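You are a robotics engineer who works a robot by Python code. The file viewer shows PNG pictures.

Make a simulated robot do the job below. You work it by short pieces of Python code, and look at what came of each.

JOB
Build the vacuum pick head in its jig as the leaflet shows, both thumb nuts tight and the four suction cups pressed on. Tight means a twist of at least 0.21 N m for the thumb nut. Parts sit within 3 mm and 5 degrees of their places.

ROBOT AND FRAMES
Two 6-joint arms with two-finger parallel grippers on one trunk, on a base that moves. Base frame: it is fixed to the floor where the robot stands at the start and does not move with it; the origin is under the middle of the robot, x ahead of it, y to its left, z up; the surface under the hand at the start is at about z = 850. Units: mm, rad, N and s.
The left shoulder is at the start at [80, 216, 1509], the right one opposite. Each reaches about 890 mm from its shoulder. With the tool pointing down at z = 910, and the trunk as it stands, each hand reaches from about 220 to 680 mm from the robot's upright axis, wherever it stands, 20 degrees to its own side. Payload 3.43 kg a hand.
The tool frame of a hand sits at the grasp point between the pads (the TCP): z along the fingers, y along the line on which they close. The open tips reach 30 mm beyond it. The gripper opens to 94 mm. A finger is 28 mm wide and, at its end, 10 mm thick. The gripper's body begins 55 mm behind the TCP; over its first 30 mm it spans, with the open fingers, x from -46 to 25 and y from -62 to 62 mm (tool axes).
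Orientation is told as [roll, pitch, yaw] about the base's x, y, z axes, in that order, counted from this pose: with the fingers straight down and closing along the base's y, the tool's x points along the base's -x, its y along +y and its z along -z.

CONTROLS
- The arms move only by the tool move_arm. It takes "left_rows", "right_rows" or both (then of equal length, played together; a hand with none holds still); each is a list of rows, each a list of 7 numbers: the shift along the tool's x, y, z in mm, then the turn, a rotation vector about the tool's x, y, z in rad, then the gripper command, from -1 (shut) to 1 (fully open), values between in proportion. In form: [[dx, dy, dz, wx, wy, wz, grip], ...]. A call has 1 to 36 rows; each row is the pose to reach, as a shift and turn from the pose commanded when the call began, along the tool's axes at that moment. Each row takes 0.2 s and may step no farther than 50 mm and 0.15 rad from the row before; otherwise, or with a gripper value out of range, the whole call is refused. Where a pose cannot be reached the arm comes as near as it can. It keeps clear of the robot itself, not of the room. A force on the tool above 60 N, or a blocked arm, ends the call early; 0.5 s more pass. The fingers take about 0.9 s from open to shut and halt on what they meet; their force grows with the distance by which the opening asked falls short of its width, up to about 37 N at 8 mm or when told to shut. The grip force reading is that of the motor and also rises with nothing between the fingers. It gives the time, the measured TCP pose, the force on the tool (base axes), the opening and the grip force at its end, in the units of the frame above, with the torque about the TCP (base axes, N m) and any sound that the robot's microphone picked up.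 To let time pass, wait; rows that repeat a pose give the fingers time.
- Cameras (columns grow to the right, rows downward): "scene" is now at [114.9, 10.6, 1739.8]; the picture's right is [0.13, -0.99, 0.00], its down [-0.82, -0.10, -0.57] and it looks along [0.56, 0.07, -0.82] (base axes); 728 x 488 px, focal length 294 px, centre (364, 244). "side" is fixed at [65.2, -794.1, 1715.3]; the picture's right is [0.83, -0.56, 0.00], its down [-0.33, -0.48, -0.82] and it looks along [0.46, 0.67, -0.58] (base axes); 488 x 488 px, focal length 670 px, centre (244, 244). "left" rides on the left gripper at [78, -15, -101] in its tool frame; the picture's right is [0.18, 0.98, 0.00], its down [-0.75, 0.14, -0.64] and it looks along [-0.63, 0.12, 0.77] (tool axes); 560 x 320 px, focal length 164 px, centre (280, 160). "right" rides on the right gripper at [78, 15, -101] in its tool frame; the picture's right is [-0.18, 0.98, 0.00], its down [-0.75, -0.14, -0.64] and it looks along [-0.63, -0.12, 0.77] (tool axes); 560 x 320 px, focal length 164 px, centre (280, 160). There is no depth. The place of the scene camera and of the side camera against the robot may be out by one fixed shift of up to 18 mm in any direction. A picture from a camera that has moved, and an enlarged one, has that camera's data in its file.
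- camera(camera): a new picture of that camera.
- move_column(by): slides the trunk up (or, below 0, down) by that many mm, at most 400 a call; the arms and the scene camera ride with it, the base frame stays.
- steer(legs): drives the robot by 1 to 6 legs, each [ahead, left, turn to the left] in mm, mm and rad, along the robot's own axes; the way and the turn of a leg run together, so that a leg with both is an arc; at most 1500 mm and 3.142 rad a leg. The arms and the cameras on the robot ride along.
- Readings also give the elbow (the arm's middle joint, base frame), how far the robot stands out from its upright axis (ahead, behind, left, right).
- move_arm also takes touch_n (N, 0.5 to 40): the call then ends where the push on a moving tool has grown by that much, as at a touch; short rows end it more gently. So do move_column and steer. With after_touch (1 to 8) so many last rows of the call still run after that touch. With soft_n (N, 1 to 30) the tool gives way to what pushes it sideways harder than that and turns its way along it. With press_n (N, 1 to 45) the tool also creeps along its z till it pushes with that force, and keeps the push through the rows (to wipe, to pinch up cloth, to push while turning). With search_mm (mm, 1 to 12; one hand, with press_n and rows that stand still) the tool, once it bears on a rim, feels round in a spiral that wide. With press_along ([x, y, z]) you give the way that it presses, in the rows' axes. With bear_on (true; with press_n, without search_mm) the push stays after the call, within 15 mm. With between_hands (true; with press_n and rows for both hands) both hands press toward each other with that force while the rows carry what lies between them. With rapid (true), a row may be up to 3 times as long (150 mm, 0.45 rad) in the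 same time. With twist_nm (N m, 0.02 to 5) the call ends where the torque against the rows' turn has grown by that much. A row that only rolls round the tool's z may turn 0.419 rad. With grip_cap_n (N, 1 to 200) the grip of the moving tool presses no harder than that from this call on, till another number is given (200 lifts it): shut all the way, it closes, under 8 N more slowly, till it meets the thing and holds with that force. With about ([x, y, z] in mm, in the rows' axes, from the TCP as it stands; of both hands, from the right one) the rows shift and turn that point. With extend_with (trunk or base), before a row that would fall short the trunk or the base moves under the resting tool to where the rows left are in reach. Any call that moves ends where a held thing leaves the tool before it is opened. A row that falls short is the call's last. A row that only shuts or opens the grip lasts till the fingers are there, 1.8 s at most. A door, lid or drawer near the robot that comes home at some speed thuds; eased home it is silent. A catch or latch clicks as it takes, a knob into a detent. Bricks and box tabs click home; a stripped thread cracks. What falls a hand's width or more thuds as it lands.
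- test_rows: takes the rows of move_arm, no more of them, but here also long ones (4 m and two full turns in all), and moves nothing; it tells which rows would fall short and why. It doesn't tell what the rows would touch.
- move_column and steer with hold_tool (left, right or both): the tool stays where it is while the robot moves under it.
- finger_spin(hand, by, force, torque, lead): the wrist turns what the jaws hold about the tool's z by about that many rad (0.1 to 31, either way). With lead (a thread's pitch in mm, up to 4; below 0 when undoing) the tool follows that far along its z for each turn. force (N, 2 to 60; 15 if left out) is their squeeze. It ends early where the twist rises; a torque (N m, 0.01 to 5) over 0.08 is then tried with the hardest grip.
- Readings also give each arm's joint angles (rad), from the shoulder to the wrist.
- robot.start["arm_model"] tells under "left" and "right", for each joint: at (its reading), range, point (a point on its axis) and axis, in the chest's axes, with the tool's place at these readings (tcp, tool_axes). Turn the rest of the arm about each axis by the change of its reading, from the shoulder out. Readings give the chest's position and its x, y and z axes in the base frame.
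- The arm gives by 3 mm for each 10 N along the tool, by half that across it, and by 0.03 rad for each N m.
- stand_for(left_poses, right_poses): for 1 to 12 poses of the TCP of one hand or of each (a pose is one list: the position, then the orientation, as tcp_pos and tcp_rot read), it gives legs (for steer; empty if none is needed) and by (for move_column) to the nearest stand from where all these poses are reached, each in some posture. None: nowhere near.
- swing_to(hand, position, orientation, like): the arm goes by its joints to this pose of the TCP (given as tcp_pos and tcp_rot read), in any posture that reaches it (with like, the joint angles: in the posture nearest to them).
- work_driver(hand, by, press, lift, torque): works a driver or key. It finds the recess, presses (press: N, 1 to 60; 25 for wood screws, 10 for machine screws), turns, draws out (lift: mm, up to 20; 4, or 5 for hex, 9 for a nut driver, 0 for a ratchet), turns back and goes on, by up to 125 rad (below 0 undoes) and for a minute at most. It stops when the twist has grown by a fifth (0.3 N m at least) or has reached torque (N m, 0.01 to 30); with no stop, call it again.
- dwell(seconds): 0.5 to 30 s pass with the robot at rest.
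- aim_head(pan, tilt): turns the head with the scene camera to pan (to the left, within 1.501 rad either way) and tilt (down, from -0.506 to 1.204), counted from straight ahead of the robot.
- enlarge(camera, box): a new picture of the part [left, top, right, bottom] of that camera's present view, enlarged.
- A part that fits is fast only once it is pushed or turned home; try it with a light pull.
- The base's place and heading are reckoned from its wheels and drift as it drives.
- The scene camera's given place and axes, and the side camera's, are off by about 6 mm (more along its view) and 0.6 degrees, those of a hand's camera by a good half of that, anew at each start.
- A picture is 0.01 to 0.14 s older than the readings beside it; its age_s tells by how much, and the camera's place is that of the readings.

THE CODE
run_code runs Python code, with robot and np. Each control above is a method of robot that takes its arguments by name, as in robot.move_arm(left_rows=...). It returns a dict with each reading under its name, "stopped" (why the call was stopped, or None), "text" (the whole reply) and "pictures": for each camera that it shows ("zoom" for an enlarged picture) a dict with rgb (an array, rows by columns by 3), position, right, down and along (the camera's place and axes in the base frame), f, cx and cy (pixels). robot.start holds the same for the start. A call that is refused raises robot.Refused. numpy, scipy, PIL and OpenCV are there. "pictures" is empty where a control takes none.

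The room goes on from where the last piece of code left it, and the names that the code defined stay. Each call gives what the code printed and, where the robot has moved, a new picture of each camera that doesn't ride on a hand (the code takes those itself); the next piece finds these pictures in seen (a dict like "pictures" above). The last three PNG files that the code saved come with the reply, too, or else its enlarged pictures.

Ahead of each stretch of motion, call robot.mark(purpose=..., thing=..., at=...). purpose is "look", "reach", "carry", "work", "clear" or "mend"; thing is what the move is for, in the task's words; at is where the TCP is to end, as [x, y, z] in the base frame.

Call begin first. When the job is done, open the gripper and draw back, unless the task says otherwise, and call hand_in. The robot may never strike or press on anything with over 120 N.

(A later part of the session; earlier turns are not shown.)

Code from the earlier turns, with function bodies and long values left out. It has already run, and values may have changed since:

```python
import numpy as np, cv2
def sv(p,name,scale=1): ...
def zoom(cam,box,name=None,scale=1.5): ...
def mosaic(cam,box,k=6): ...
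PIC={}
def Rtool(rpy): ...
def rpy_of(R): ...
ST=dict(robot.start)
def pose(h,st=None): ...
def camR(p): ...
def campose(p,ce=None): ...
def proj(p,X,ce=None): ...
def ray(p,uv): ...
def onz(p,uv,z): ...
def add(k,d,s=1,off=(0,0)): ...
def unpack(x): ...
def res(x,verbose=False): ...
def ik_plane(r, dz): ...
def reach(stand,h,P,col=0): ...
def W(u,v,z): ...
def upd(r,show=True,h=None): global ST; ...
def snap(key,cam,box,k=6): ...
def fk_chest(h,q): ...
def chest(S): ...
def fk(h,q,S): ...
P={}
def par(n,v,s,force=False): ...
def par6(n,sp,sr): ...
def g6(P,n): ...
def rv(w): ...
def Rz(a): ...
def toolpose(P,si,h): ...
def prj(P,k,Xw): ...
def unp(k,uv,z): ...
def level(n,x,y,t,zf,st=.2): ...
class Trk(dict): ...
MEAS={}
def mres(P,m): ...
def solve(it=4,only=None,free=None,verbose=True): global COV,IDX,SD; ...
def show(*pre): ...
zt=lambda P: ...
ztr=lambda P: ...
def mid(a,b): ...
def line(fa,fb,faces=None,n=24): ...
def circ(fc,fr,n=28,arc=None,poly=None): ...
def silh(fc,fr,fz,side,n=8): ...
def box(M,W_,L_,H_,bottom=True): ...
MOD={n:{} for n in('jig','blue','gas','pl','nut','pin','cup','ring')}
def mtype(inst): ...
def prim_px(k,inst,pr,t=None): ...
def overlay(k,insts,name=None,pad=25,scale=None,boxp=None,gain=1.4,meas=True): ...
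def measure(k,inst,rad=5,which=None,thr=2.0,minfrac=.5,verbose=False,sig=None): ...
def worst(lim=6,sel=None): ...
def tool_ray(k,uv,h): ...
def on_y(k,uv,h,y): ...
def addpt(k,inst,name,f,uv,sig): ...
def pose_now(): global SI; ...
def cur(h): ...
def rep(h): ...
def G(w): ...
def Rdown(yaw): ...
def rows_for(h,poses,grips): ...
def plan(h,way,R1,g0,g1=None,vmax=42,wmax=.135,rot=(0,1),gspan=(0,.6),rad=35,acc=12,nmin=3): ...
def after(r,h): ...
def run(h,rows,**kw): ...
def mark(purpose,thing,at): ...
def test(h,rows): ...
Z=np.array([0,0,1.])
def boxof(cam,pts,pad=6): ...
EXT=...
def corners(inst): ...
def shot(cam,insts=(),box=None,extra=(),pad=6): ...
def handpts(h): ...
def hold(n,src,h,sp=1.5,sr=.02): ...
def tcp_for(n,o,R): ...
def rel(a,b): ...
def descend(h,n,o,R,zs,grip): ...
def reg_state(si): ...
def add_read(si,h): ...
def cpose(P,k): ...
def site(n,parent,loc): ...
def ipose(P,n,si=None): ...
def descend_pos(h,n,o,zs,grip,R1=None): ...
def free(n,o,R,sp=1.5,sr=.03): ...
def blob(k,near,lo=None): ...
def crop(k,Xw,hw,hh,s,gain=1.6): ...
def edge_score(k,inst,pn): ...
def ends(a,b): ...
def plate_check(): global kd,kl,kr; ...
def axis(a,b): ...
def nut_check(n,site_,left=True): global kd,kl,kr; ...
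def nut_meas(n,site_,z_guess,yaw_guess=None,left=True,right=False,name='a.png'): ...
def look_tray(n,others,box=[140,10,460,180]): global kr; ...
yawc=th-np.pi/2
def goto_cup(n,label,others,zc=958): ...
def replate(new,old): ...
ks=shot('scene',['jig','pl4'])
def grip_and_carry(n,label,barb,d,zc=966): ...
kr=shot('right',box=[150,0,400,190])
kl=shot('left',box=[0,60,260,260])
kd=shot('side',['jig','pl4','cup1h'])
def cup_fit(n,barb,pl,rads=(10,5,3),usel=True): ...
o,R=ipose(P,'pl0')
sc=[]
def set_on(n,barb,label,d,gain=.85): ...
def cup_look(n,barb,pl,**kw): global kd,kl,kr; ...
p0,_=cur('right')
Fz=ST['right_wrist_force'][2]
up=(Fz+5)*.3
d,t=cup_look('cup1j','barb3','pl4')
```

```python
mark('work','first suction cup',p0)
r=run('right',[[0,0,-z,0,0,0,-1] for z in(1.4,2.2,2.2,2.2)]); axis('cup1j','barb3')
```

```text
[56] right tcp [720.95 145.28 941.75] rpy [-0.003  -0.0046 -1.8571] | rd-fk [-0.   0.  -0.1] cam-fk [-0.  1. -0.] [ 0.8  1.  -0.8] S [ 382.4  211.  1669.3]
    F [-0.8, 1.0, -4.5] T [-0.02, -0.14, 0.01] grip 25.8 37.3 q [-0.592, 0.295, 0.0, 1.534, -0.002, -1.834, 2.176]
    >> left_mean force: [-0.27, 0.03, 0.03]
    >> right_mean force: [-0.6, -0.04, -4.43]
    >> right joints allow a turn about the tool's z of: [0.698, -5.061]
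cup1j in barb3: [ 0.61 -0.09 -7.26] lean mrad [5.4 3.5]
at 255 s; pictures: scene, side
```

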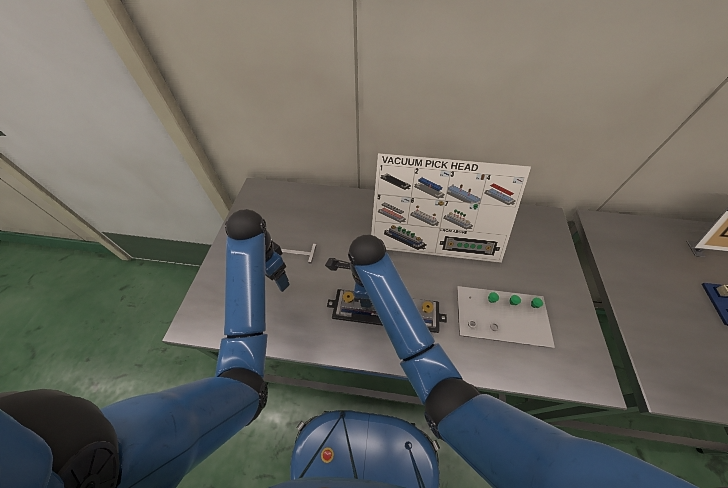

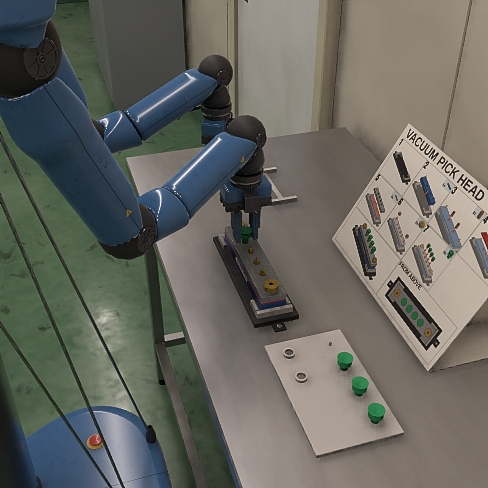

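```python
def release(label):
    mark('clear',label,cur('right')[0]); return run('right',[[0,0,0,0,0,0,G(44)]])
def survey(new,old,freeb,done):
    global kl,ks,kd
    replate(new,old)
    for n,b in done.items():
        o,R=ipose(P,b); free(n,o-Z*8,R,[.7,.7,2],[.03,.03,1e-4])
    kl=shot('left',box=[0,60,260,260]); ks=shot('scene',['jig',new]); kd=shot('side',['jig',new],pad=12)
    for rad in (5,3):
        measure(kl,'jig',rad,'e[ob]1|s[ob]1-1'); measure(kl,new,3,'tl11|be1',minfrac=.35)
        measure(ks,'jig',3,'eo.*|s[ob].*-1');measure(ks,new,2,f'bt[{freeb}9]|te1')
        measure(kd,new,2,f'be-1|tl11|bt[{freeb}9]'); measure(kd,'jig',3,'e[ob]-1|s[ob].?1-1')
        for n in done:
            for k in(kl,ks,kd): measure(k,n,rad,'t' if k!=kd else 't|m|b',thr=1.2)
        solve(2,verbose=False)
    worst(6,sel=lambda k:k[0] in(ks,kd,kl)); ends(new,'jig')
    for n,b in done.items(): axis(n,b)
release('first suction cup')
c,d=goto_cup('cup2','second suction cup',['ring1','ring2','cup3'],zc=968)
survey('pl5','pl4','012',{'cupA':'barb3'}) if False else None
MOD['cup']; survey('pl5','pl4','012',{'cup91':'barb3'})
if c>=1 and np.hypot(*d[:2])<3 and d[2]<40:
    if grip_and_carry('cup2','second suction cup','barb2',d):
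        d,t=cup_look('cup2h','barb2','pl5',usel='t')
```

```text
[57] right tcp [721.21 145.62 941.19] rpy [-0.0017 -0.0048 -1.8583] | rd-fk [ 0.6  0.5 -0.1] cam-fk [-0.   0.9  0.1] [0.7 0.2 0.3] S [ 382.5  211.  1669.4]
    F [-1.1, 0.0, -0.1] T [-0.02, 0.01, 0.01] grip 43.6 0.1 q [-0.593, 0.295, 0.0, 1.532, -0.003, -1.831, 2.178]
    >> left_mean force: [-0.02, 0.13, 0.16]
    >> right_mean force: [-1.0, -0.16, 0.13]
    >> right joints allow a turn about the tool's z of: [0.698, -5.061]
[58] right tcp [ 684.21 -216.18  922.03] rpy [-0.0033 -0.0012 -1.857 ] | rd-fk [-0.8 -0.5 -0.1] cam-fk [0.  0.2 1.5] [0.3 0.3 0.4] S [ 382.2  210.8 1669.4]
    F [0.9, 0.2, 0.0] T [-0.02, 0.02, 0.04] grip 43.6 0.0 q [0.23, 0.278, 0.0, 1.496, -0.002, -1.777, 1.354]
    >> right joints allow a turn about the tool's z of: [1.571, -4.363]

[58] right tcp [ 684.23 -216.44  922.45] rpy [-0.0034 -0.0013 -1.8578] | rd-fk [-0.8 -0.5 -0.1] cam-fk [0.  0.2 1.5] [0.3 0.3 0.4] S [ 382.2  210.8 1669.4]
    F [0.9, 0.2, 0.0] T [-0.02, 0.02, 0.04] grip 43.6 0.0 q [0.23, 0.278, 0.0, 1.496, -0.002, -1.777, 1.354]
cup2 in Tr: [ 1.12  0.55 65.52] lean mrad [-1.3 -3.4]
[59] right tcp [ 685.21 -215.22  894.76] rpy [ 0.0034  0.0013 -1.8593] | rd-fk [-0.1  1.1 -0.5] cam-fk [-0.1  1.1 -0.1] [0.1 1.3 2.3] S [ 382.2  210.9 1669.4]
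    F [-0.6, -0.1, -0.4] T [-0.01, 0.01, -0.03] grip 43.6 0.0 q [0.229, 0.272, 0.0, 1.419, 0.002, -1.688, 1.358]
    >> right joints allow a turn about the tool's z of: [1.571, -4.363]

[59] right tcp [ 685.53 -215.21  894.61] rpy [ 0.0028  0.0013 -1.8585] | rd-fk [-0.1  1.1 -0.5] cam-fk [-0.1  1.1 -0.1] [0.1 1.3 2.3] S [ 382.2  210.9 1669.4]
    F [-0.6, -0.1, -0.4] T [-0.01, 0.01, -0.03] grip 43.6 0.0 q [0.229, 0.272, 0.0, 1.419, 0.002, -1.688, 1.358]
cup2 in Tr: [-0.56 -0.69 37.68] lean mrad [1.3 2.8]
('s59', 'pl5', 'bt0') chi2 6.2 mean -0.3; ('d59', 'pl5', 'bt1') chi2 43.9 mean -0.1; 
pl5 in jig: [ 0.92 -0.69 36.71] mrad [0.5 0.5 1.1]
   at left stud [ 0.8  -0.69 36.77] at right stud [ 1.04 -0.69 36.66]
cup91 in barb3: [-0.   -0.13 -7.77] lean mrad [-2.1  3. ]
[60] right tcp [ 684.84 -215.15  894.96] rpy [ 0.0034  0.0013 -1.8593] | rd-fk [-0.8  1.1  0.9] cam-fk [0.6 1.  0.6] [1.3 2.  1. ] S [ 382.1  210.8 1669.4]
    F [-0.8, 0.4, 1.0] T [0.01, 0.02, 0.0] grip 25.7 36.5 q [0.229, 0.271, 0.0, 1.421, 0.002, -1.689, 1.358]
    >> right joints allow a turn about the tool's z of: [1.571, -4.363]
[61] right tcp [710.7  109.07 953.69] rpy [ 0.0036  0.0022 -1.8596] | rd-fk [ 1.1 -0.2  0. ] cam-fk [-0.4 -0.3  0.7] [-0.3  3.3  1.3] S [ 382.1  210.6 1669.4]
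    F [0.3, -0.3, 0.1] T [0.0, 0.04, 0.02] grip 25.7 37.0 q [-0.52, 0.241, 0.0, 1.648, 0.0, -1.885, 2.107]
    >> right joints allow a turn about the tool's z of: [0.873, -5.061]
['r61t', 'r61m', 'l61t', 'd61t', 'd61b', 'd61m']
('d61', 'cup2h', 't') chi2 38.1 mean 0.5; 
cup2h in Tr: [-0.74  0.11 37.33] lean mrad [ 1.8 -2.2]
cup2h in barb2: [ 0.69 -0.69  4.4 ] lean mrad [-4.6  1.6]
at 265 s; pictures: scene, side, a.png
```

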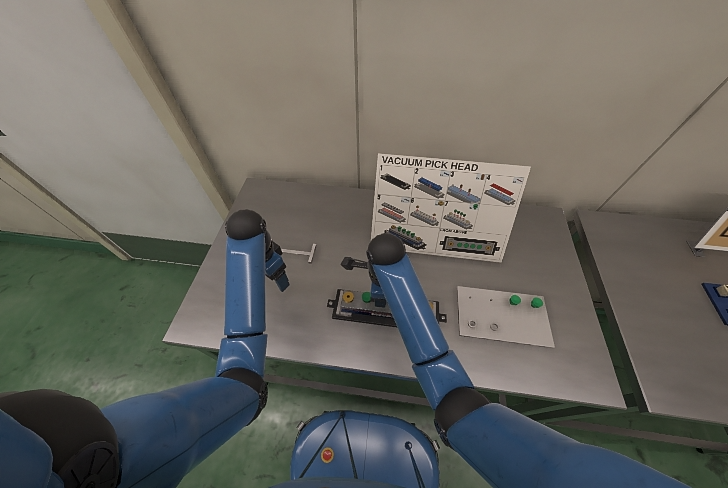

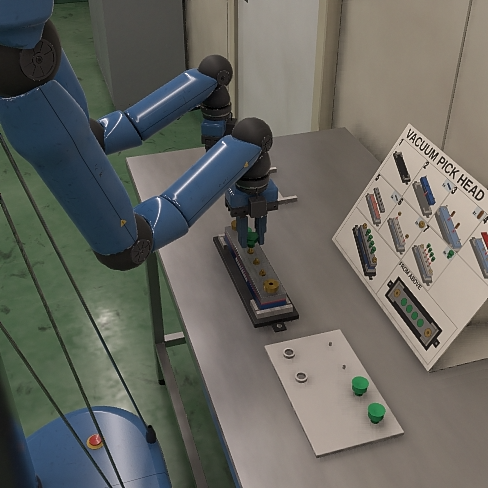

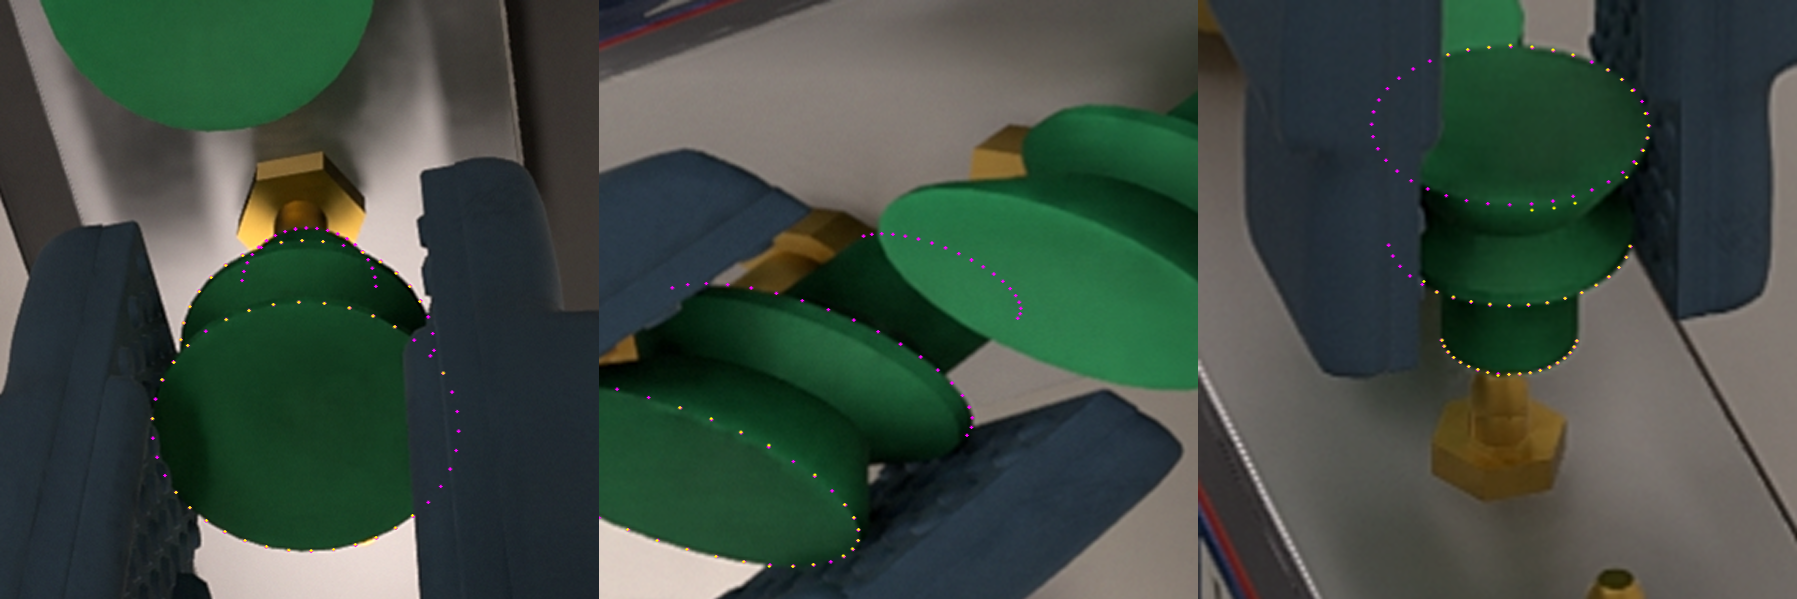

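```python
for key in [('d59','pl5','bt1'),('d61','cup2h','t')]: MEAS.pop(key,None)
def press_pull(n,barb,label):
    mark('work',label,cur('right')[0])
    r=run('right',[[0,0,0,0,0,0,-1]]*3,press_n=12); axis(n,barb)
    up=(ST['right_wrist_force'][2]+4.7)*.425
    r=run('right',[[0,0,-up*f,0,0,0,-1] for f in(.45,.8,1,1,1)]); return axis(n,barb),r['right_mean force'][2]
d,t=set_on('cup2h','barb2','second suction cup',d,gain=.8)
if d[2]<-4:
    (d,t),F=press_pull('cup2h','barb2','second suction cup'); print(F)
hold('cup2i','cup2h','right',.5,.02)
d,t=cup_look('cup2i','barb2','pl5',usel='t')
```

```text
[62] right tcp [709.89 110.42 942.09] rpy [-0.0008  0.0016 -1.858 ] | rd-fk [ 0.  -0.3  0.1] cam-fk [-0.9  0.3 -0.2] [-0.8  1.4 -0.7] S [ 382.1  211.  1669.4]
    F [-0.6, 0.2, 1.3] T [0.03, -0.01, 0.0] grip 25.7 36.7 q [-0.522, 0.236, 0.0, 1.618, 0.002, -1.854, 2.108]
    >> right joints allow a turn about the tool's z of: [0.873, -5.061]
    >> heard: snap
    >> stopped in row 13 (right hand): the force on the tool changed by as much as was asked; the commanded pose now lies on the row's line, as far along as the tool got
cup2h in barb2: [ 0.18  0.47 -6.98] lean mrad [-1.9  0.6]
[63] right tcp [709.36 110.01 941.55] rpy [-0.0007 -0.0008 -1.8587] | rd-fk [0.5 0.1 0.7] cam-fk [-0.7  0.6  0.5] [ 1.4 -0.8 -0.2] S [ 380.7  211.  1669.7]
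    F [-0.2, -1.5, 12.5] T [-0.02, 0.06, 0.03] grip 25.7 37.0 q [-0.522, 0.237, 0.0, 1.613, 0.0, -1.852, 2.108]
    >> left_mean force: [0.21, -0.35, 0.24]
    >> right_mean force: [1.25, -1.44, 8.57]
    >> right joints allow a turn about the tool's z of: [0.873, -5.061]
cup2h in barb2: [-0.2  -0.17 -7.52] lean mrad [-2.   3.1]
[64] right tcp [709.95 109.75 941.72] rpy [-0.0006 -0.0001 -1.8585] | rd-fk [-0.1  0.3  0.5] cam-fk [-1.1  0.8  0.3] [ 1.2  0.4 -0.1] S [ 383.3  210.8 1669.2]
    F [2.3, -0.1, -4.6] T [0.04, -0.09, -0.01] grip 25.7 37.2 q [-0.522, 0.234, 0.0, 1.621, 0.0, -1.855, 2.108]
    >> left_mean force: [-0.53, 0.12, 0.1]
    >> right_mean force: [2.39, -0.51, -4.04]
    >> right joints allow a turn about the tool's z of: [0.873, -5.061]
cup2h in barb2: [ 0.44 -0.22 -7.35] lean mrad [-2.2  2.4]
-4.04
['r64t', 'r64m', 'l64t', 'd64t', 'd64b', 'd64m']
('d64', 'cup2i', 't') chi2 5.6 mean 0.1; 
cup2i in Tr: [-0.8   0.07 37.48] lean mrad [ 1.1 -2.1]
cup2i in barb2: [-0.12 -0.15 -7.73] lean mrad [-1.4  1.6]
at 270 s; pictures: scene, side, a.png
```

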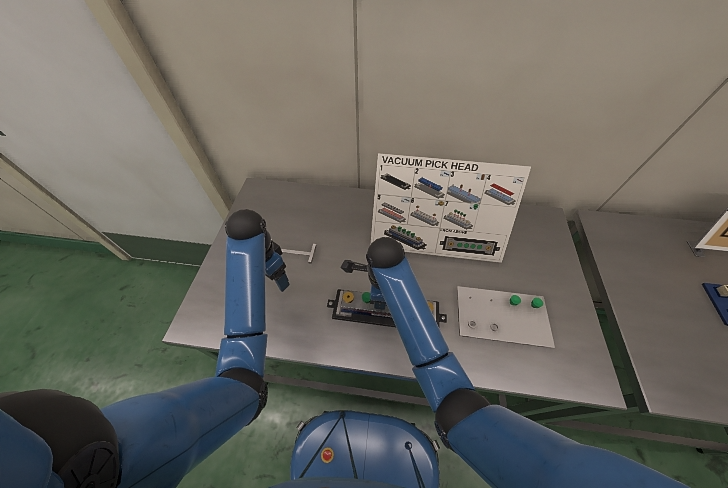

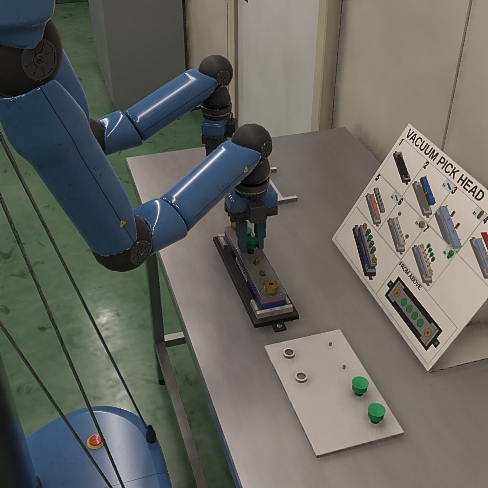

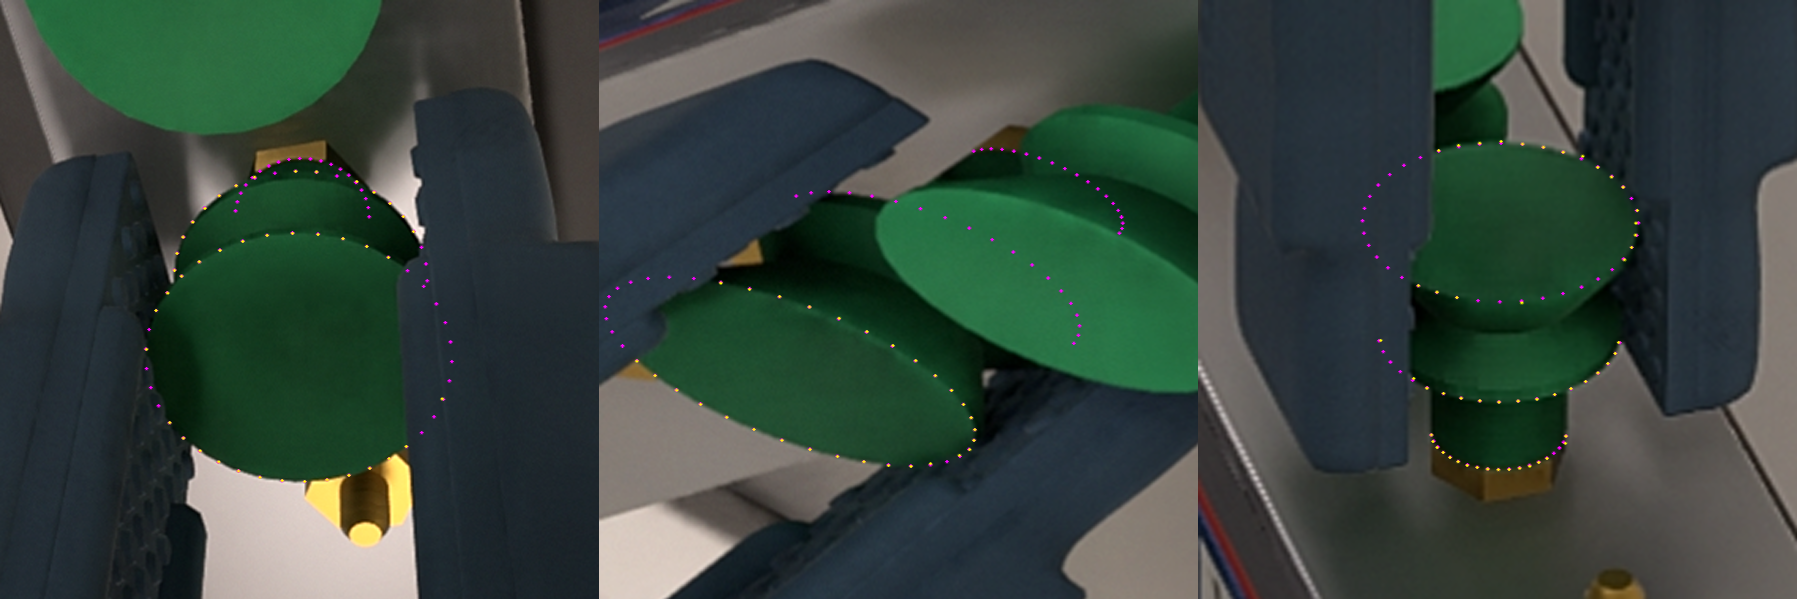

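```python
release('second suction cup')
c,d=goto_cup('cup3','third suction cup',['ring2','cup4'],zc=968)
survey('pl6','pl5','01',{'cup92':'barb3','cup93':'barb2'})
if c>=1 and np.hypot(*d[:2])<3 and d[2]<40:
    if grip_and_carry('cup3','third suction cup','barb1',d):
        d,t=cup_look('cup3h','barb1','pl6',usel='t|m')
```

```text
[65] right tcp [708.68 110.12 941.96] rpy [-0.0004  0.0002 -1.8587] | rd-fk [-0.8  0.9  1.1] cam-fk [0.2 1.3 0.3] [ 1.2  1.3 -0.3] S [ 381.9  211.  1669.4]
    F [0.3, 0.0, -0.6] T [-0.02, 0.03, -0.03] grip 43.9 0.0 q [-0.522, 0.234, 0.0, 1.621, 0.0, -1.855, 2.108]
    >> left_mean force: [0.34, -0.31, -0.22]
    >> right_mean force: [1.02, -0.62, -0.17]
    >> right joints allow a turn about the tool's z of: [0.873, -5.061]
[66] right tcp [ 667.13 -272.39  922.79] rpy [-0.0018  0.0006 -1.8586] | rd-fk [0.8 0.1 0.1] cam-fk [-0.2  1.9 -0.2] [-0.7  0.2 -0.8] S [ 382.2  211.  1669.4]
    F [-0.2, 0.4, -0.3] T [0.01, 0.01, 0.0] grip 43.9 0.0 q [0.354, 0.323, 0.0, 1.433, 0.0, -1.758, 1.232]
    >> right joints allow a turn about the tool's z of: [1.745, -4.189]

[66] right tcp [ 666.96 -272.5   923.21] rpy [-0.0021  0.0008 -1.8584] | rd-fk [0.8 0.1 0.1] cam-fk [-0.2  1.9 -0.2] [-0.7  0.2 -0.8] S [ 382.2  211.  1669.4]
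    F [-0.2, 0.4, -0.3] T [0.01, 0.01, 0.0] grip 43.9 0.0 q [0.354, 0.323, 0.0, 1.433, 0.0, -1.758, 1.232]
cup3 in Tr: [-0.38  1.04 66.25] lean mrad [ 0.8 -2.1]
[67] right tcp [ 667.36 -272.67  893.03] rpy [-0.0037  0.0013 -1.8566] | rd-fk [ 0.4 -0.   1.6] cam-fk [ 0.  -0.4  1.9] [-0.3 -1.6 -2.4] S [ 382.2  210.8 1669.4]
    F [1.0, -0.6, -0.2] T [-0.02, -0.01, 0.0] grip 43.9 0.1 q [0.354, 0.323, 0.0, 1.34, 0.0, -1.667, 1.23]
    >> right joints allow a turn about the tool's z of: [1.745, -4.189]

[67] right tcp [ 667.41 -273.11  894.3 ] rpy [-0.0028  0.0008 -1.8587] | rd-fk [ 0.4 -0.   1.6] cam-fk [ 0.  -0.4  1.9] [-0.3 -1.6 -2.4] S [ 382.2  210.8 1669.4]
    F [1.0, -0.6, -0.2] T [-0.02, -0.01, 0.0] grip 43.9 0.1 q [0.354, 0.323, 0.0, 1.34, 0.0, -1.667, 1.23]
cup3 in Tr: [ 0.12  0.4  37.35] lean mrad [ 0.8 -2.8]
('d67', 'jig', 'eo-1') chi2 35.9 mean 1.2; 
pl6 in jig: [ 0.76 -0.69 36.72] mrad [0.5 0.6 0.4]
   at left stud [ 0.71 -0.69 36.77] at right stud [ 0.8  -0.69 36.66]
cup92 in barb3: [ 0.05 -0.08 -7.76] lean mrad [-1.7  1. ]
cup93 in barb2: [ 0.06 -0.09 -7.81] lean mrad [-2.   1.9]
[68] right tcp [ 668.23 -273.21  894.  ] rpy [-0.0017  0.0007 -1.8636] | rd-fk [-0.1  0.3  1. ] cam-fk [0.4 2.2 1.6] [ 0.4  1.7 -1.2] S [ 382.1  210.9 1669.4]
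    F [0.5, -0.4, -0.3] T [0.03, 0.01, 0.01] grip 25.5 36.9 q [0.354, 0.325, 0.0, 1.34, 0.0, -1.667, 1.237]
    >> left_mean force: [-0.07, 0.13, 0.05]
    >> right_mean force: [-0.01, -0.05, 0.6]
    >> right joints allow a turn about the tool's z of: [1.745, -4.189]
[69] right tcp [698.18  72.35 952.56] rpy [-0.0005 -0.0034 -1.8586] | rd-fk [ 0.5 -0.3  1.4] cam-fk [-0.1 -0.4  1.7] [-1.8  2.7  3.5] S [ 382.2  210.8 1669.4]
    F [0.9, 0.2, 0.3] T [0.0, 0.0, 0.01] grip 25.5 36.9 q [-0.443, 0.19, 0.0, 1.714, -0.003, -1.906, 2.028]
    >> right joints allow a turn about the tool's z of: [0.873, -4.887]
['r69t', 'r69m', 'l69t', 'l69m', 'd69t', 'd69b', 'd69m']
('d69', 'cup3h', 't') chi2 5.3 mean 0.2; 
cup3h in Tr: [ 0.52  0.17 36.75] lean mrad [-1.3 -4.2]
cup3h in barb1: [-0.2   0.34  4.88] lean mrad [-5.8  3. ]
at 280 s; pictures: scene, side, a.png
```

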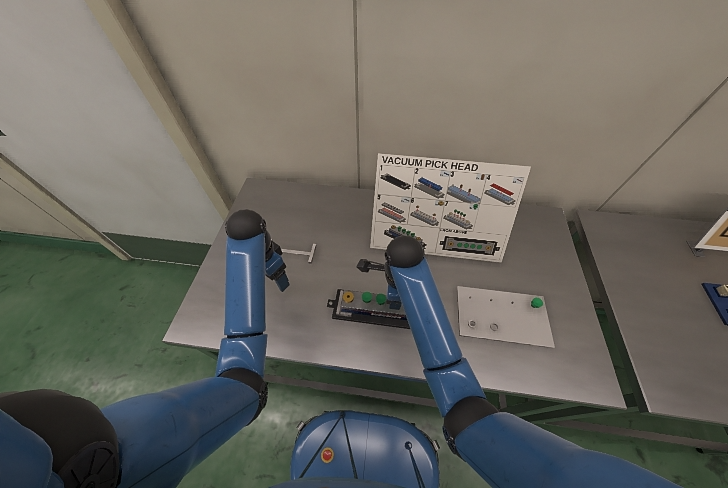

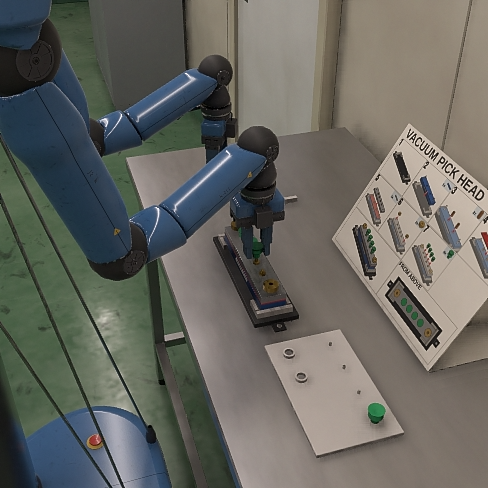

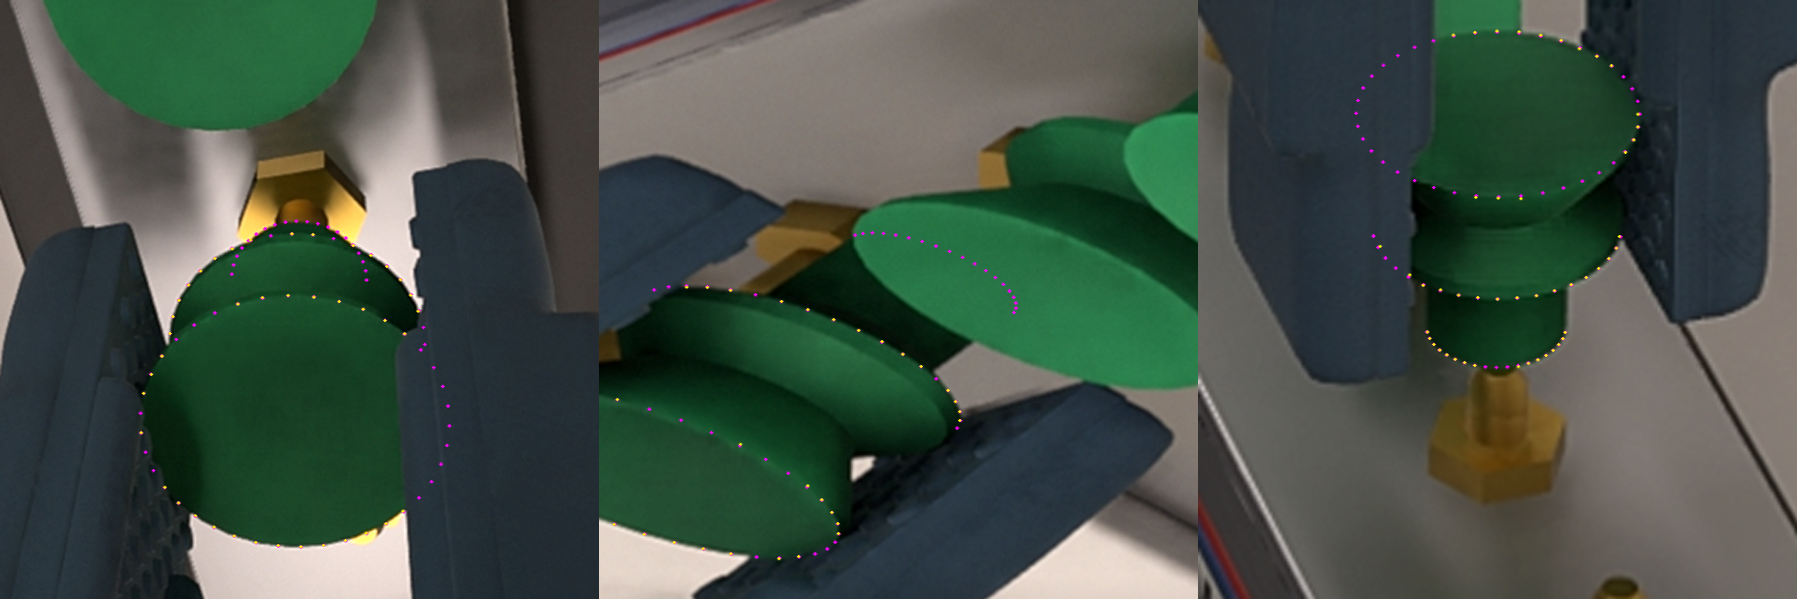

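```python
MEAS.pop(('d67','jig','eo-1'),None)
d,t=set_on('cup3h','barb1','third suction cup',d,gain=.8)
if d[2]<-4:
    (d,t),F=press_pull('cup3h','barb1','third suction cup'); print(F)
hold('cup3i','cup3h','right',.5,.02)
d,t=cup_look('cup3i','barb1','pl6',usel='t')
```

```text
[70] right tcp [698.54  72.4  941.12] rpy [-0.0029  0.0017 -1.8637] | rd-fk [0.7 0.4 0.8] cam-fk [-1.1  0.7  0.7] [-0.2  1.6  0.8] S [ 382.   210.9 1669.4]
    F [-0.4, 0.0, 0.5] T [0.0, 0.04, 0.04] grip 25.5 37.1 q [-0.44, 0.185, 0.0, 1.684, 0.003, -1.871, 2.032]
    >> right joints allow a turn about the tool's z of: [0.873, -4.887]
    >> heard: snap
    >> stopped in row 12 (right hand): the force on the tool changed by as much as was asked; the commanded pose now lies on the row's line, as far along as the tool got
cup3h in barb1: [ 0.26  0.07 -7.35] lean mrad [-1.9 -2.4]
[71] right tcp [698.25  72.61 941.09] rpy [-0.0026  0.0013 -1.8618] | rd-fk [1.  0.2 0.8] cam-fk [-0.6  0.3  0.7] [ 0.2  1.3 -1.2] S [ 380.2  211.2 1669.7]
    F [-2.0, -1.8, 12.9] T [-0.05, 0.19, 0.0] grip 25.5 37.0 q [-0.44, 0.187, 0.0, 1.679, 0.003, -1.869, 2.03]
    >> left_mean force: [0.33, -0.13, -0.07]
    >> right_mean force: [-1.35, -0.6, 8.84]
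    >> right joints allow a turn about the tool's z of: [0.873, -4.887]
cup3h in barb1: [-0.07  0.18 -7.38] lean mrad [-2.2 -2.1]
[72] right tcp [697.87  72.28 940.68] rpy [-0.0051  0.0007 -1.8637] | rd-fk [1.3 0.5 1.3] cam-fk [-0.5  0.7  1.3] [ 0.6 -0.2  0.9] S [ 382.7  210.9 1669.3]
    F [-1.1, 0.8, -5.1] T [0.0, 0.06, 0.03] grip 25.5 37.8 q [-0.44, 0.183, 0.0, 1.686, 0.003, -1.873, 2.032]
    >> left_mean force: [0.6, -0.12, -0.09]
    >> right_mean force: [-0.65, 0.11, -4.82]
    >> right joints allow a turn about the tool's z of: [0.873, -4.887]
cup3h in barb1: [-0.42 -0.27 -7.79] lean mrad [ 0.2 -1.5]
-4.82
['r72t', 'r72m', 'l72t', 'd72t', 'd72b', 'd72m']
('d72', 'cup3i', 't') chi2 7.3 mean 0.3; 
cup3i in Tr: [ 0.43  0.13 36.84] lean mrad [ 0.6 -3.8]
cup3i in barb1: [-0.07 -0.21 -7.67] lean mrad [-1.3  0.5]
at 285 s; pictures: scene, side, a.png
```

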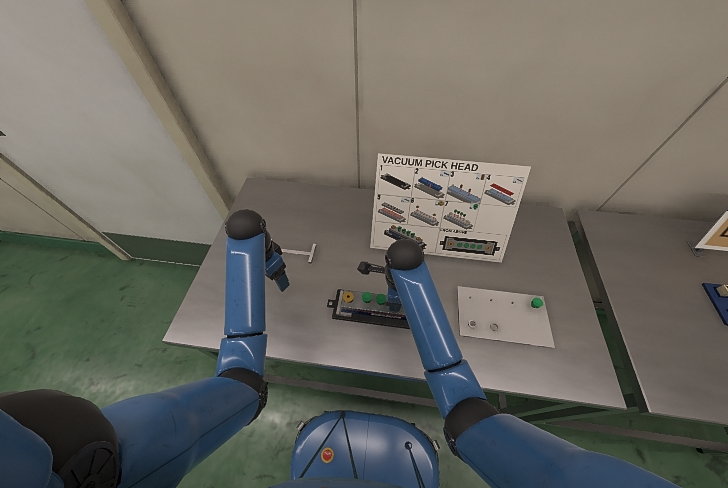

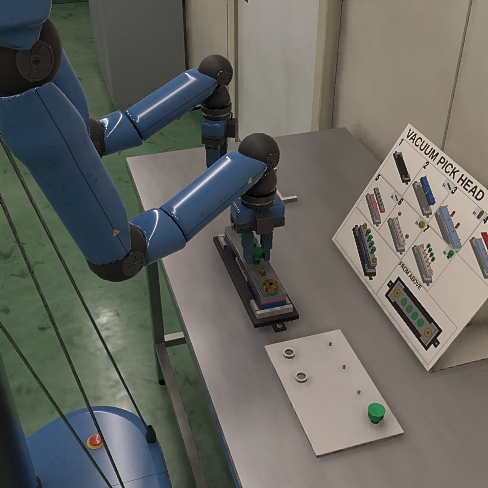

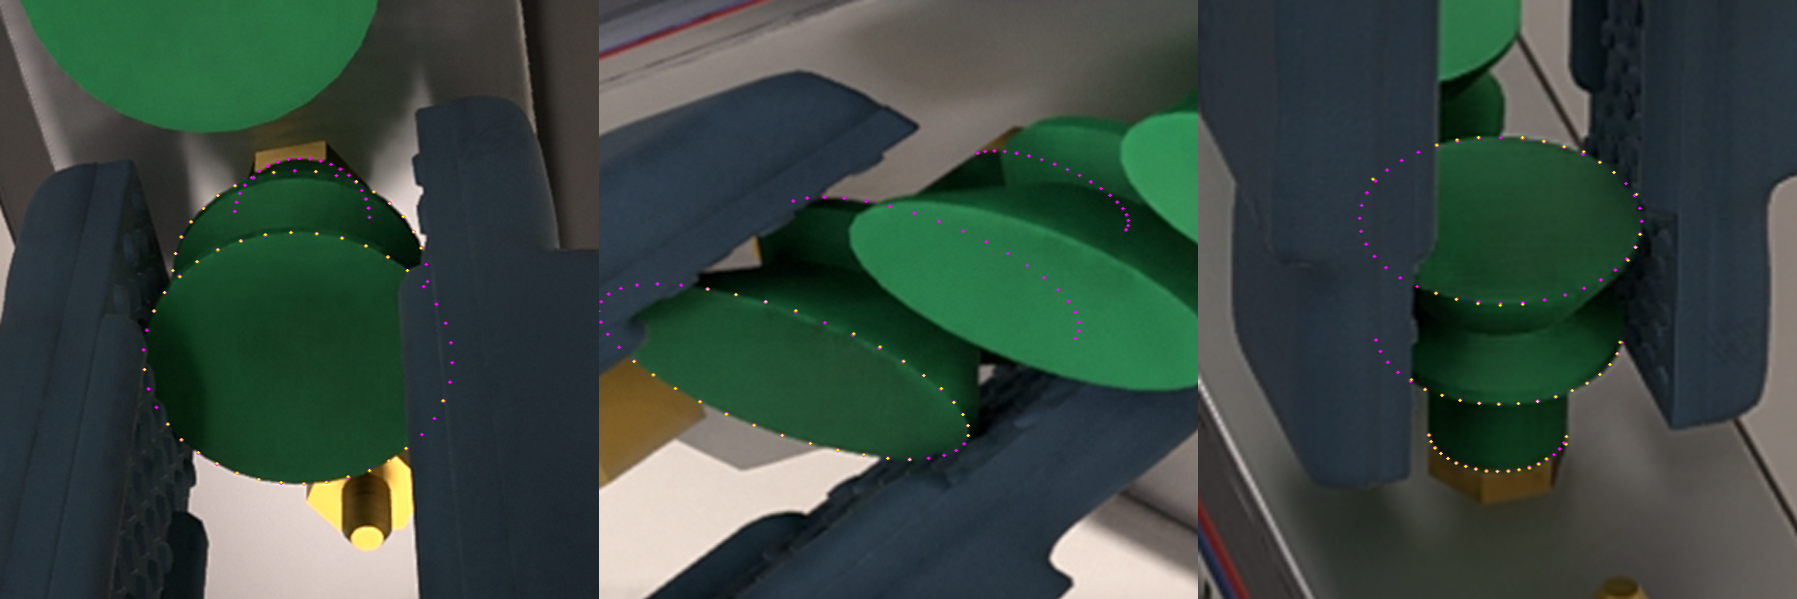

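```python
release('third suction cup')
c,d=goto_cup('cup4','fourth suction cup',[],zc=968)
survey('pl7','pl6','0',{'cup94':'barb3','cup95':'barb2','cup96':'barb1'})
if c>=1 and np.hypot(*d[:2])<3 and d[2]<40:
    if grip_and_carry('cup4','fourth suction cup','barb0',d):
        d,t=cup_look('cup4h','barb0','pl7',usel='t|m')
```

```text
[73] right tcp [697.71  72.36 941.58] rpy [-0.0028  0.0017 -1.8637] | rd-fk [0.9 0.  0.7] cam-fk [0.8 0.8 0.8] [-0.7  1.7  1.3] S [ 381.9  211.  1669.4]
    F [0.0, -0.2, 0.1] T [0.04, 0.0, -0.03] grip 43.7 0.0 q [-0.44, 0.183, 0.0, 1.688, 0.003, -1.873, 2.032]
    >> left_mean force: [0.07, -0.12, -0.04]
    >> right_mean force: [-0.1, -0.53, -0.06]
    >> right joints allow a turn about the tool's z of: [0.873, -4.887]
[74] right tcp [ 652.16 -330.67  922.41] rpy [ 0.0055 -0.0003 -1.8543] | rd-fk [ 0.5  0.5 -0.1] cam-fk [0.3 1.  0.5] [0.5 0.6 1.8] S [ 382.   210.7 1669.4]
    F [-0.4, 0.2, -1.1] T [-0.04, 0.0, 0.0] grip 43.7 0.1 q [0.468, 0.394, 0.0, 1.325, 0.002, -1.714, 1.114]
    >> right joints allow a turn about the tool's z of: [1.745, -4.014]

[74] right tcp [ 651.76 -330.44  922.14] rpy [ 0.0052 -0.     -1.8543] | rd-fk [ 0.5  0.5 -0.1] cam-fk [0.3 1.  0.5] [0.5 0.6 1.8] S [ 382.   210.7 1669.4]
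    F [-0.4, 0.2, -1.1] T [-0.04, 0.0, 0.0] grip 43.7 0.1 q [0.468, 0.394, 0.0, 1.325, 0.002, -1.714, 1.114]
cup4 in Tr: [-0.47 -1.37 65.2 ] lean mrad [-0.   5.2]
[75] right tcp [ 650.77 -330.58  894.68] rpy [-0.0057 -0.0004 -1.8618] | rd-fk [ 0.5 -0.8  0.3] cam-fk [1.  1.1 1.4] [-0.3  1.4  0.7] S [ 382.1  210.8 1669.4]
    F [0.0, -0.3, -0.5] T [0.03, 0.0, -0.04] grip 43.7 0.1 q [0.468, 0.398, 0.0, 1.232, -0.003, -1.635, 1.121]
    >> right joints allow a turn about the tool's z of: [1.745, -4.014]

[75] right tcp [ 650.63 -330.2   894.06] rpy [-0.0058  0.     -1.8618] | rd-fk [ 0.5 -0.8  0.3] cam-fk [1.  1.1 1.4] [-0.3  1.4  0.7] S [ 382.1  210.8 1669.4]
    F [0.0, -0.3, -0.5] T [0.03, 0.0, -0.04] grip 43.7 0.1 q [0.468, 0.398, 0.0, 1.232, -0.003, -1.635, 1.121]
cup4 in Tr: [-0.39  0.35 37.11] lean mrad [ 0.  -5.8]

pl7 in jig: [ 0.77 -0.72 36.72] mrad [0.5 0.7 0.5]
   at left stud [ 0.72 -0.72 36.78] at right stud [ 0.82 -0.72 36.67]
cup94 in barb3: [ 0.05 -0.08 -7.74] lean mrad [-2.   1.1]
cup95 in barb2: [ 0.03 -0.03 -7.76] lean mrad [-2.   0.6]
cup96 in barb1: [ 0.03 -0.06 -7.82] lean mrad [-1.8  1.7]
[76] right tcp [ 650.62 -330.28  894.02] rpy [-0.0059 -0.     -1.8618] | rd-fk [ 0.8 -0.8  0.6] cam-fk [1.4 1.1 1.7] [-0.   1.8  0.8] S [ 382.2  210.7 1669.4]
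    F [0.3, -0.2, -0.2] T [0.01, 0.01, 0.01] grip 25.8 36.9 q [0.468, 0.398, 0.0, 1.232, -0.003, -1.635, 1.121]
    >> left_mean force: [-0.01, 0.03, -0.38]
    >> right_mean force: [-0.23, 0.08, -0.36]
    >> right joints allow a turn about the tool's z of: [1.745, -4.014]
[77] right tcp [688.65  35.62 954.6 ] rpy [ 0.0038  0.0045 -1.8605] | rd-fk [ 0.2 -0.6 -0.2] cam-fk [0.3 0.4 0.9] [-1.   2.5 -0.5] S [ 382.   210.8 1669.4]
    F [0.2, 0.2, 0.6] T [-0.01, -0.01, -0.02] grip 25.8 36.6 q [-0.354, 0.15, 0.0, 1.773, 0.003, -1.918, 1.943]
    >> right joints allow a turn about the tool's z of: [1.047, -4.887]
['r77t', 'r77m', 'l77t', 'l77m', 'd77t', 'd77b', 'd77m']

cup4h in Tr: [-0.3   0.25 37.12] lean mrad [ 0.  -9.7]
cup4h in barb0: [ 0.65 -0.83  5.1 ] lean mrad [-14.3  -2.8]
at 295 s; pictures: scene, side, a.png
```

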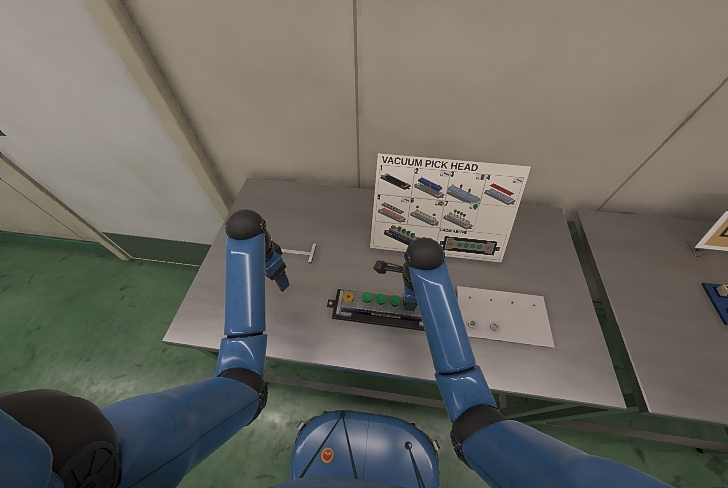

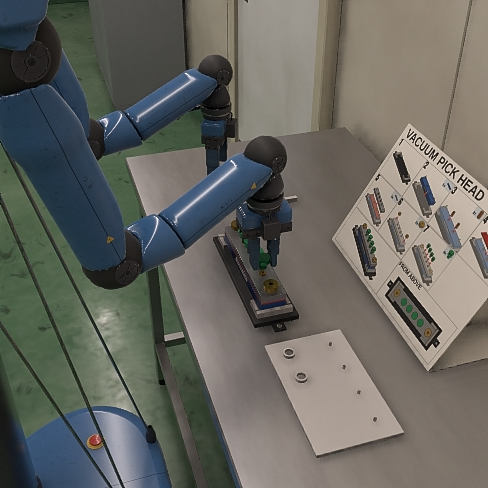

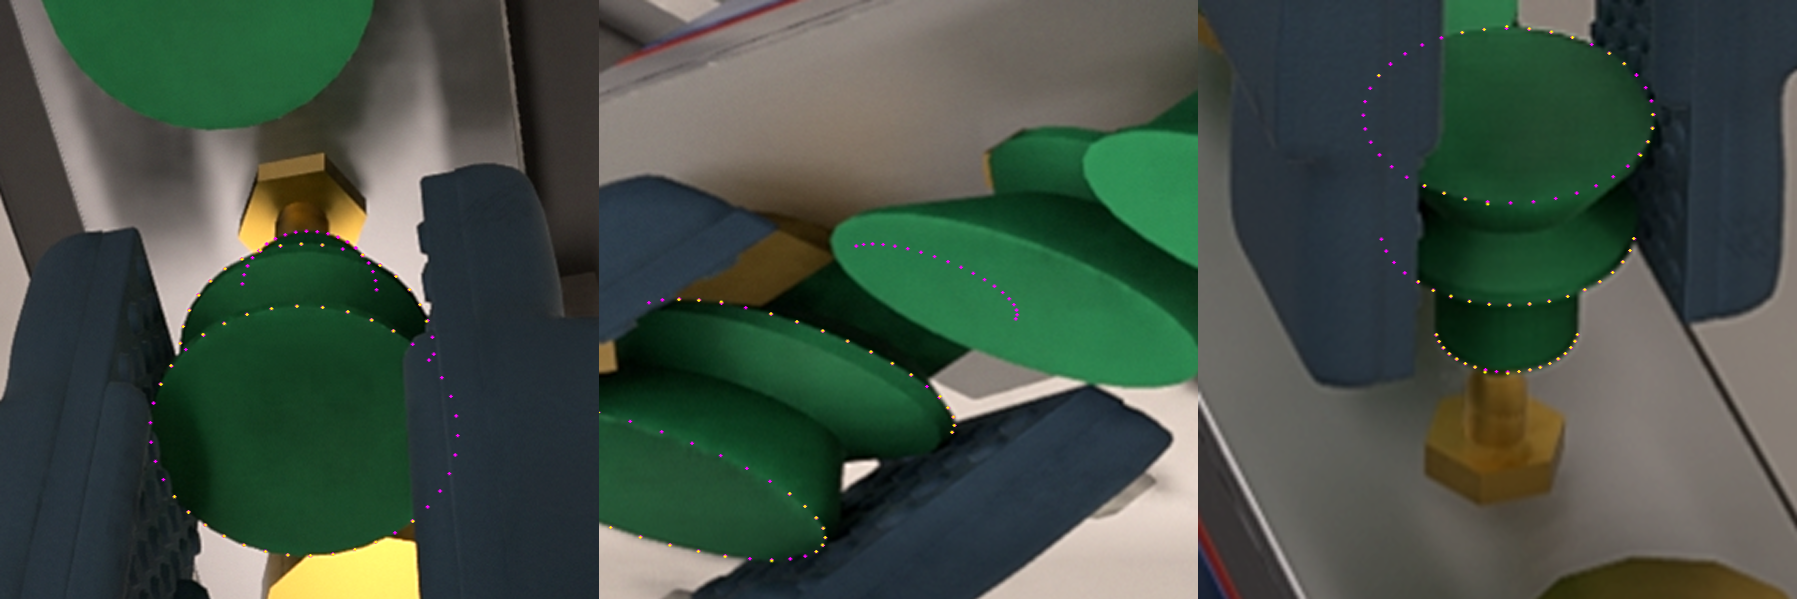

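```python
d,t=set_on('cup4h','barb0','fourth suction cup',d,gain=.8)
if d[2]<-4:
    (d,t),F=press_pull('cup4h','barb0','fourth suction cup'); print(F)
hold('cup4i','cup4h','right',.5,.02)
d,t=cup_look('cup4i','barb0','pl7',usel='t')
```

```text
[78] right tcp [688.01  36.33 941.52] rpy [-0.0047  0.0012 -1.8597] | rd-fk [-0.6  0.4 -0.4] cam-fk [0.4 1.5 1.2] [ 0.7 -0.1 -0.5] S [ 382.4  210.8 1669.3]
    F [0.9, 0.0, -2.0] T [0.0, 0.27, 0.01] grip 25.8 36.7 q [-0.356, 0.145, 0.0, 1.738, 0.003, -1.887, 1.944]
    >> right joints allow a turn about the tool's z of: [1.047, -4.887]
    >> heard: snap
    >> stopped in row 13 (right hand): the force on the tool changed by as much as was asked; the commanded pose now lies on the row's line, as far along as the tool got
cup4h in barb0: [ 0.42 -0.29 -7.32] lean mrad [-5.7 -0.7]
[79] right tcp [687.6   36.14 940.95] rpy [-0.0051  0.0027 -1.8602] | rd-fk [-0.2  0.6  0. ] cam-fk [0.7 1.8 1.7] [-0.  -1.7  0.5] S [ 380.3  211.2 1669.7]
    F [-2.8, -1.8, 13.2] T [0.07, 0.37, -0.01] grip 25.8 37.2 q [-0.354, 0.147, 0.0, 1.731, 0.005, -1.883, 1.943]
    >> left_mean force: [0.4, 0.15, 0.0]
    >> right_mean force: [-1.06, -1.31, 10.79]
    >> right joints allow a turn about the tool's z of: [1.047, -4.887]
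cup4h in barb0: [ 0.07 -0.54 -7.89] lean mrad [-5.3 -2.2]
[80] right tcp [687.84  36.71 941.22] rpy [-0.0039  0.0037 -1.859 ] | rd-fk [-0.4 -0.  -0.1] cam-fk [0.6 1.2 1.4] [-0.3 -0.3 -0.7] S [ 382.8  210.7 1669.3]
    F [-0.3, 0.0, -5.3] T [0.05, 0.15, 0.03] grip 25.8 37.0 q [-0.356, 0.143, 0.0, 1.74, 0.005, -1.885, 1.944]
    >> left_mean force: [0.15, 0.21, -0.03]
    >> right_mean force: [-0.17, 0.02, -4.26]
    >> right joints allow a turn about the tool's z of: [1.047, -4.887]
cup4h in barb0: [ 0.18  0.11 -7.62] lean mrad [-6.5 -3.2]
-4.26
['r80t', 'r80m', 'l80t', 'd80t', 'd80b', 'd80m']
('d80', 'cup4i', 't') chi2 5.8 mean 0.2; 
cup4i in Tr: [-0.25  0.21 36.93] lean mrad [ 1.4 -7. ]
cup4i in barb0: [-0.03 -0.04 -7.77] lean mrad [-4.6 -1.7]
at 301 s; pictures: scene, side, a.png
```

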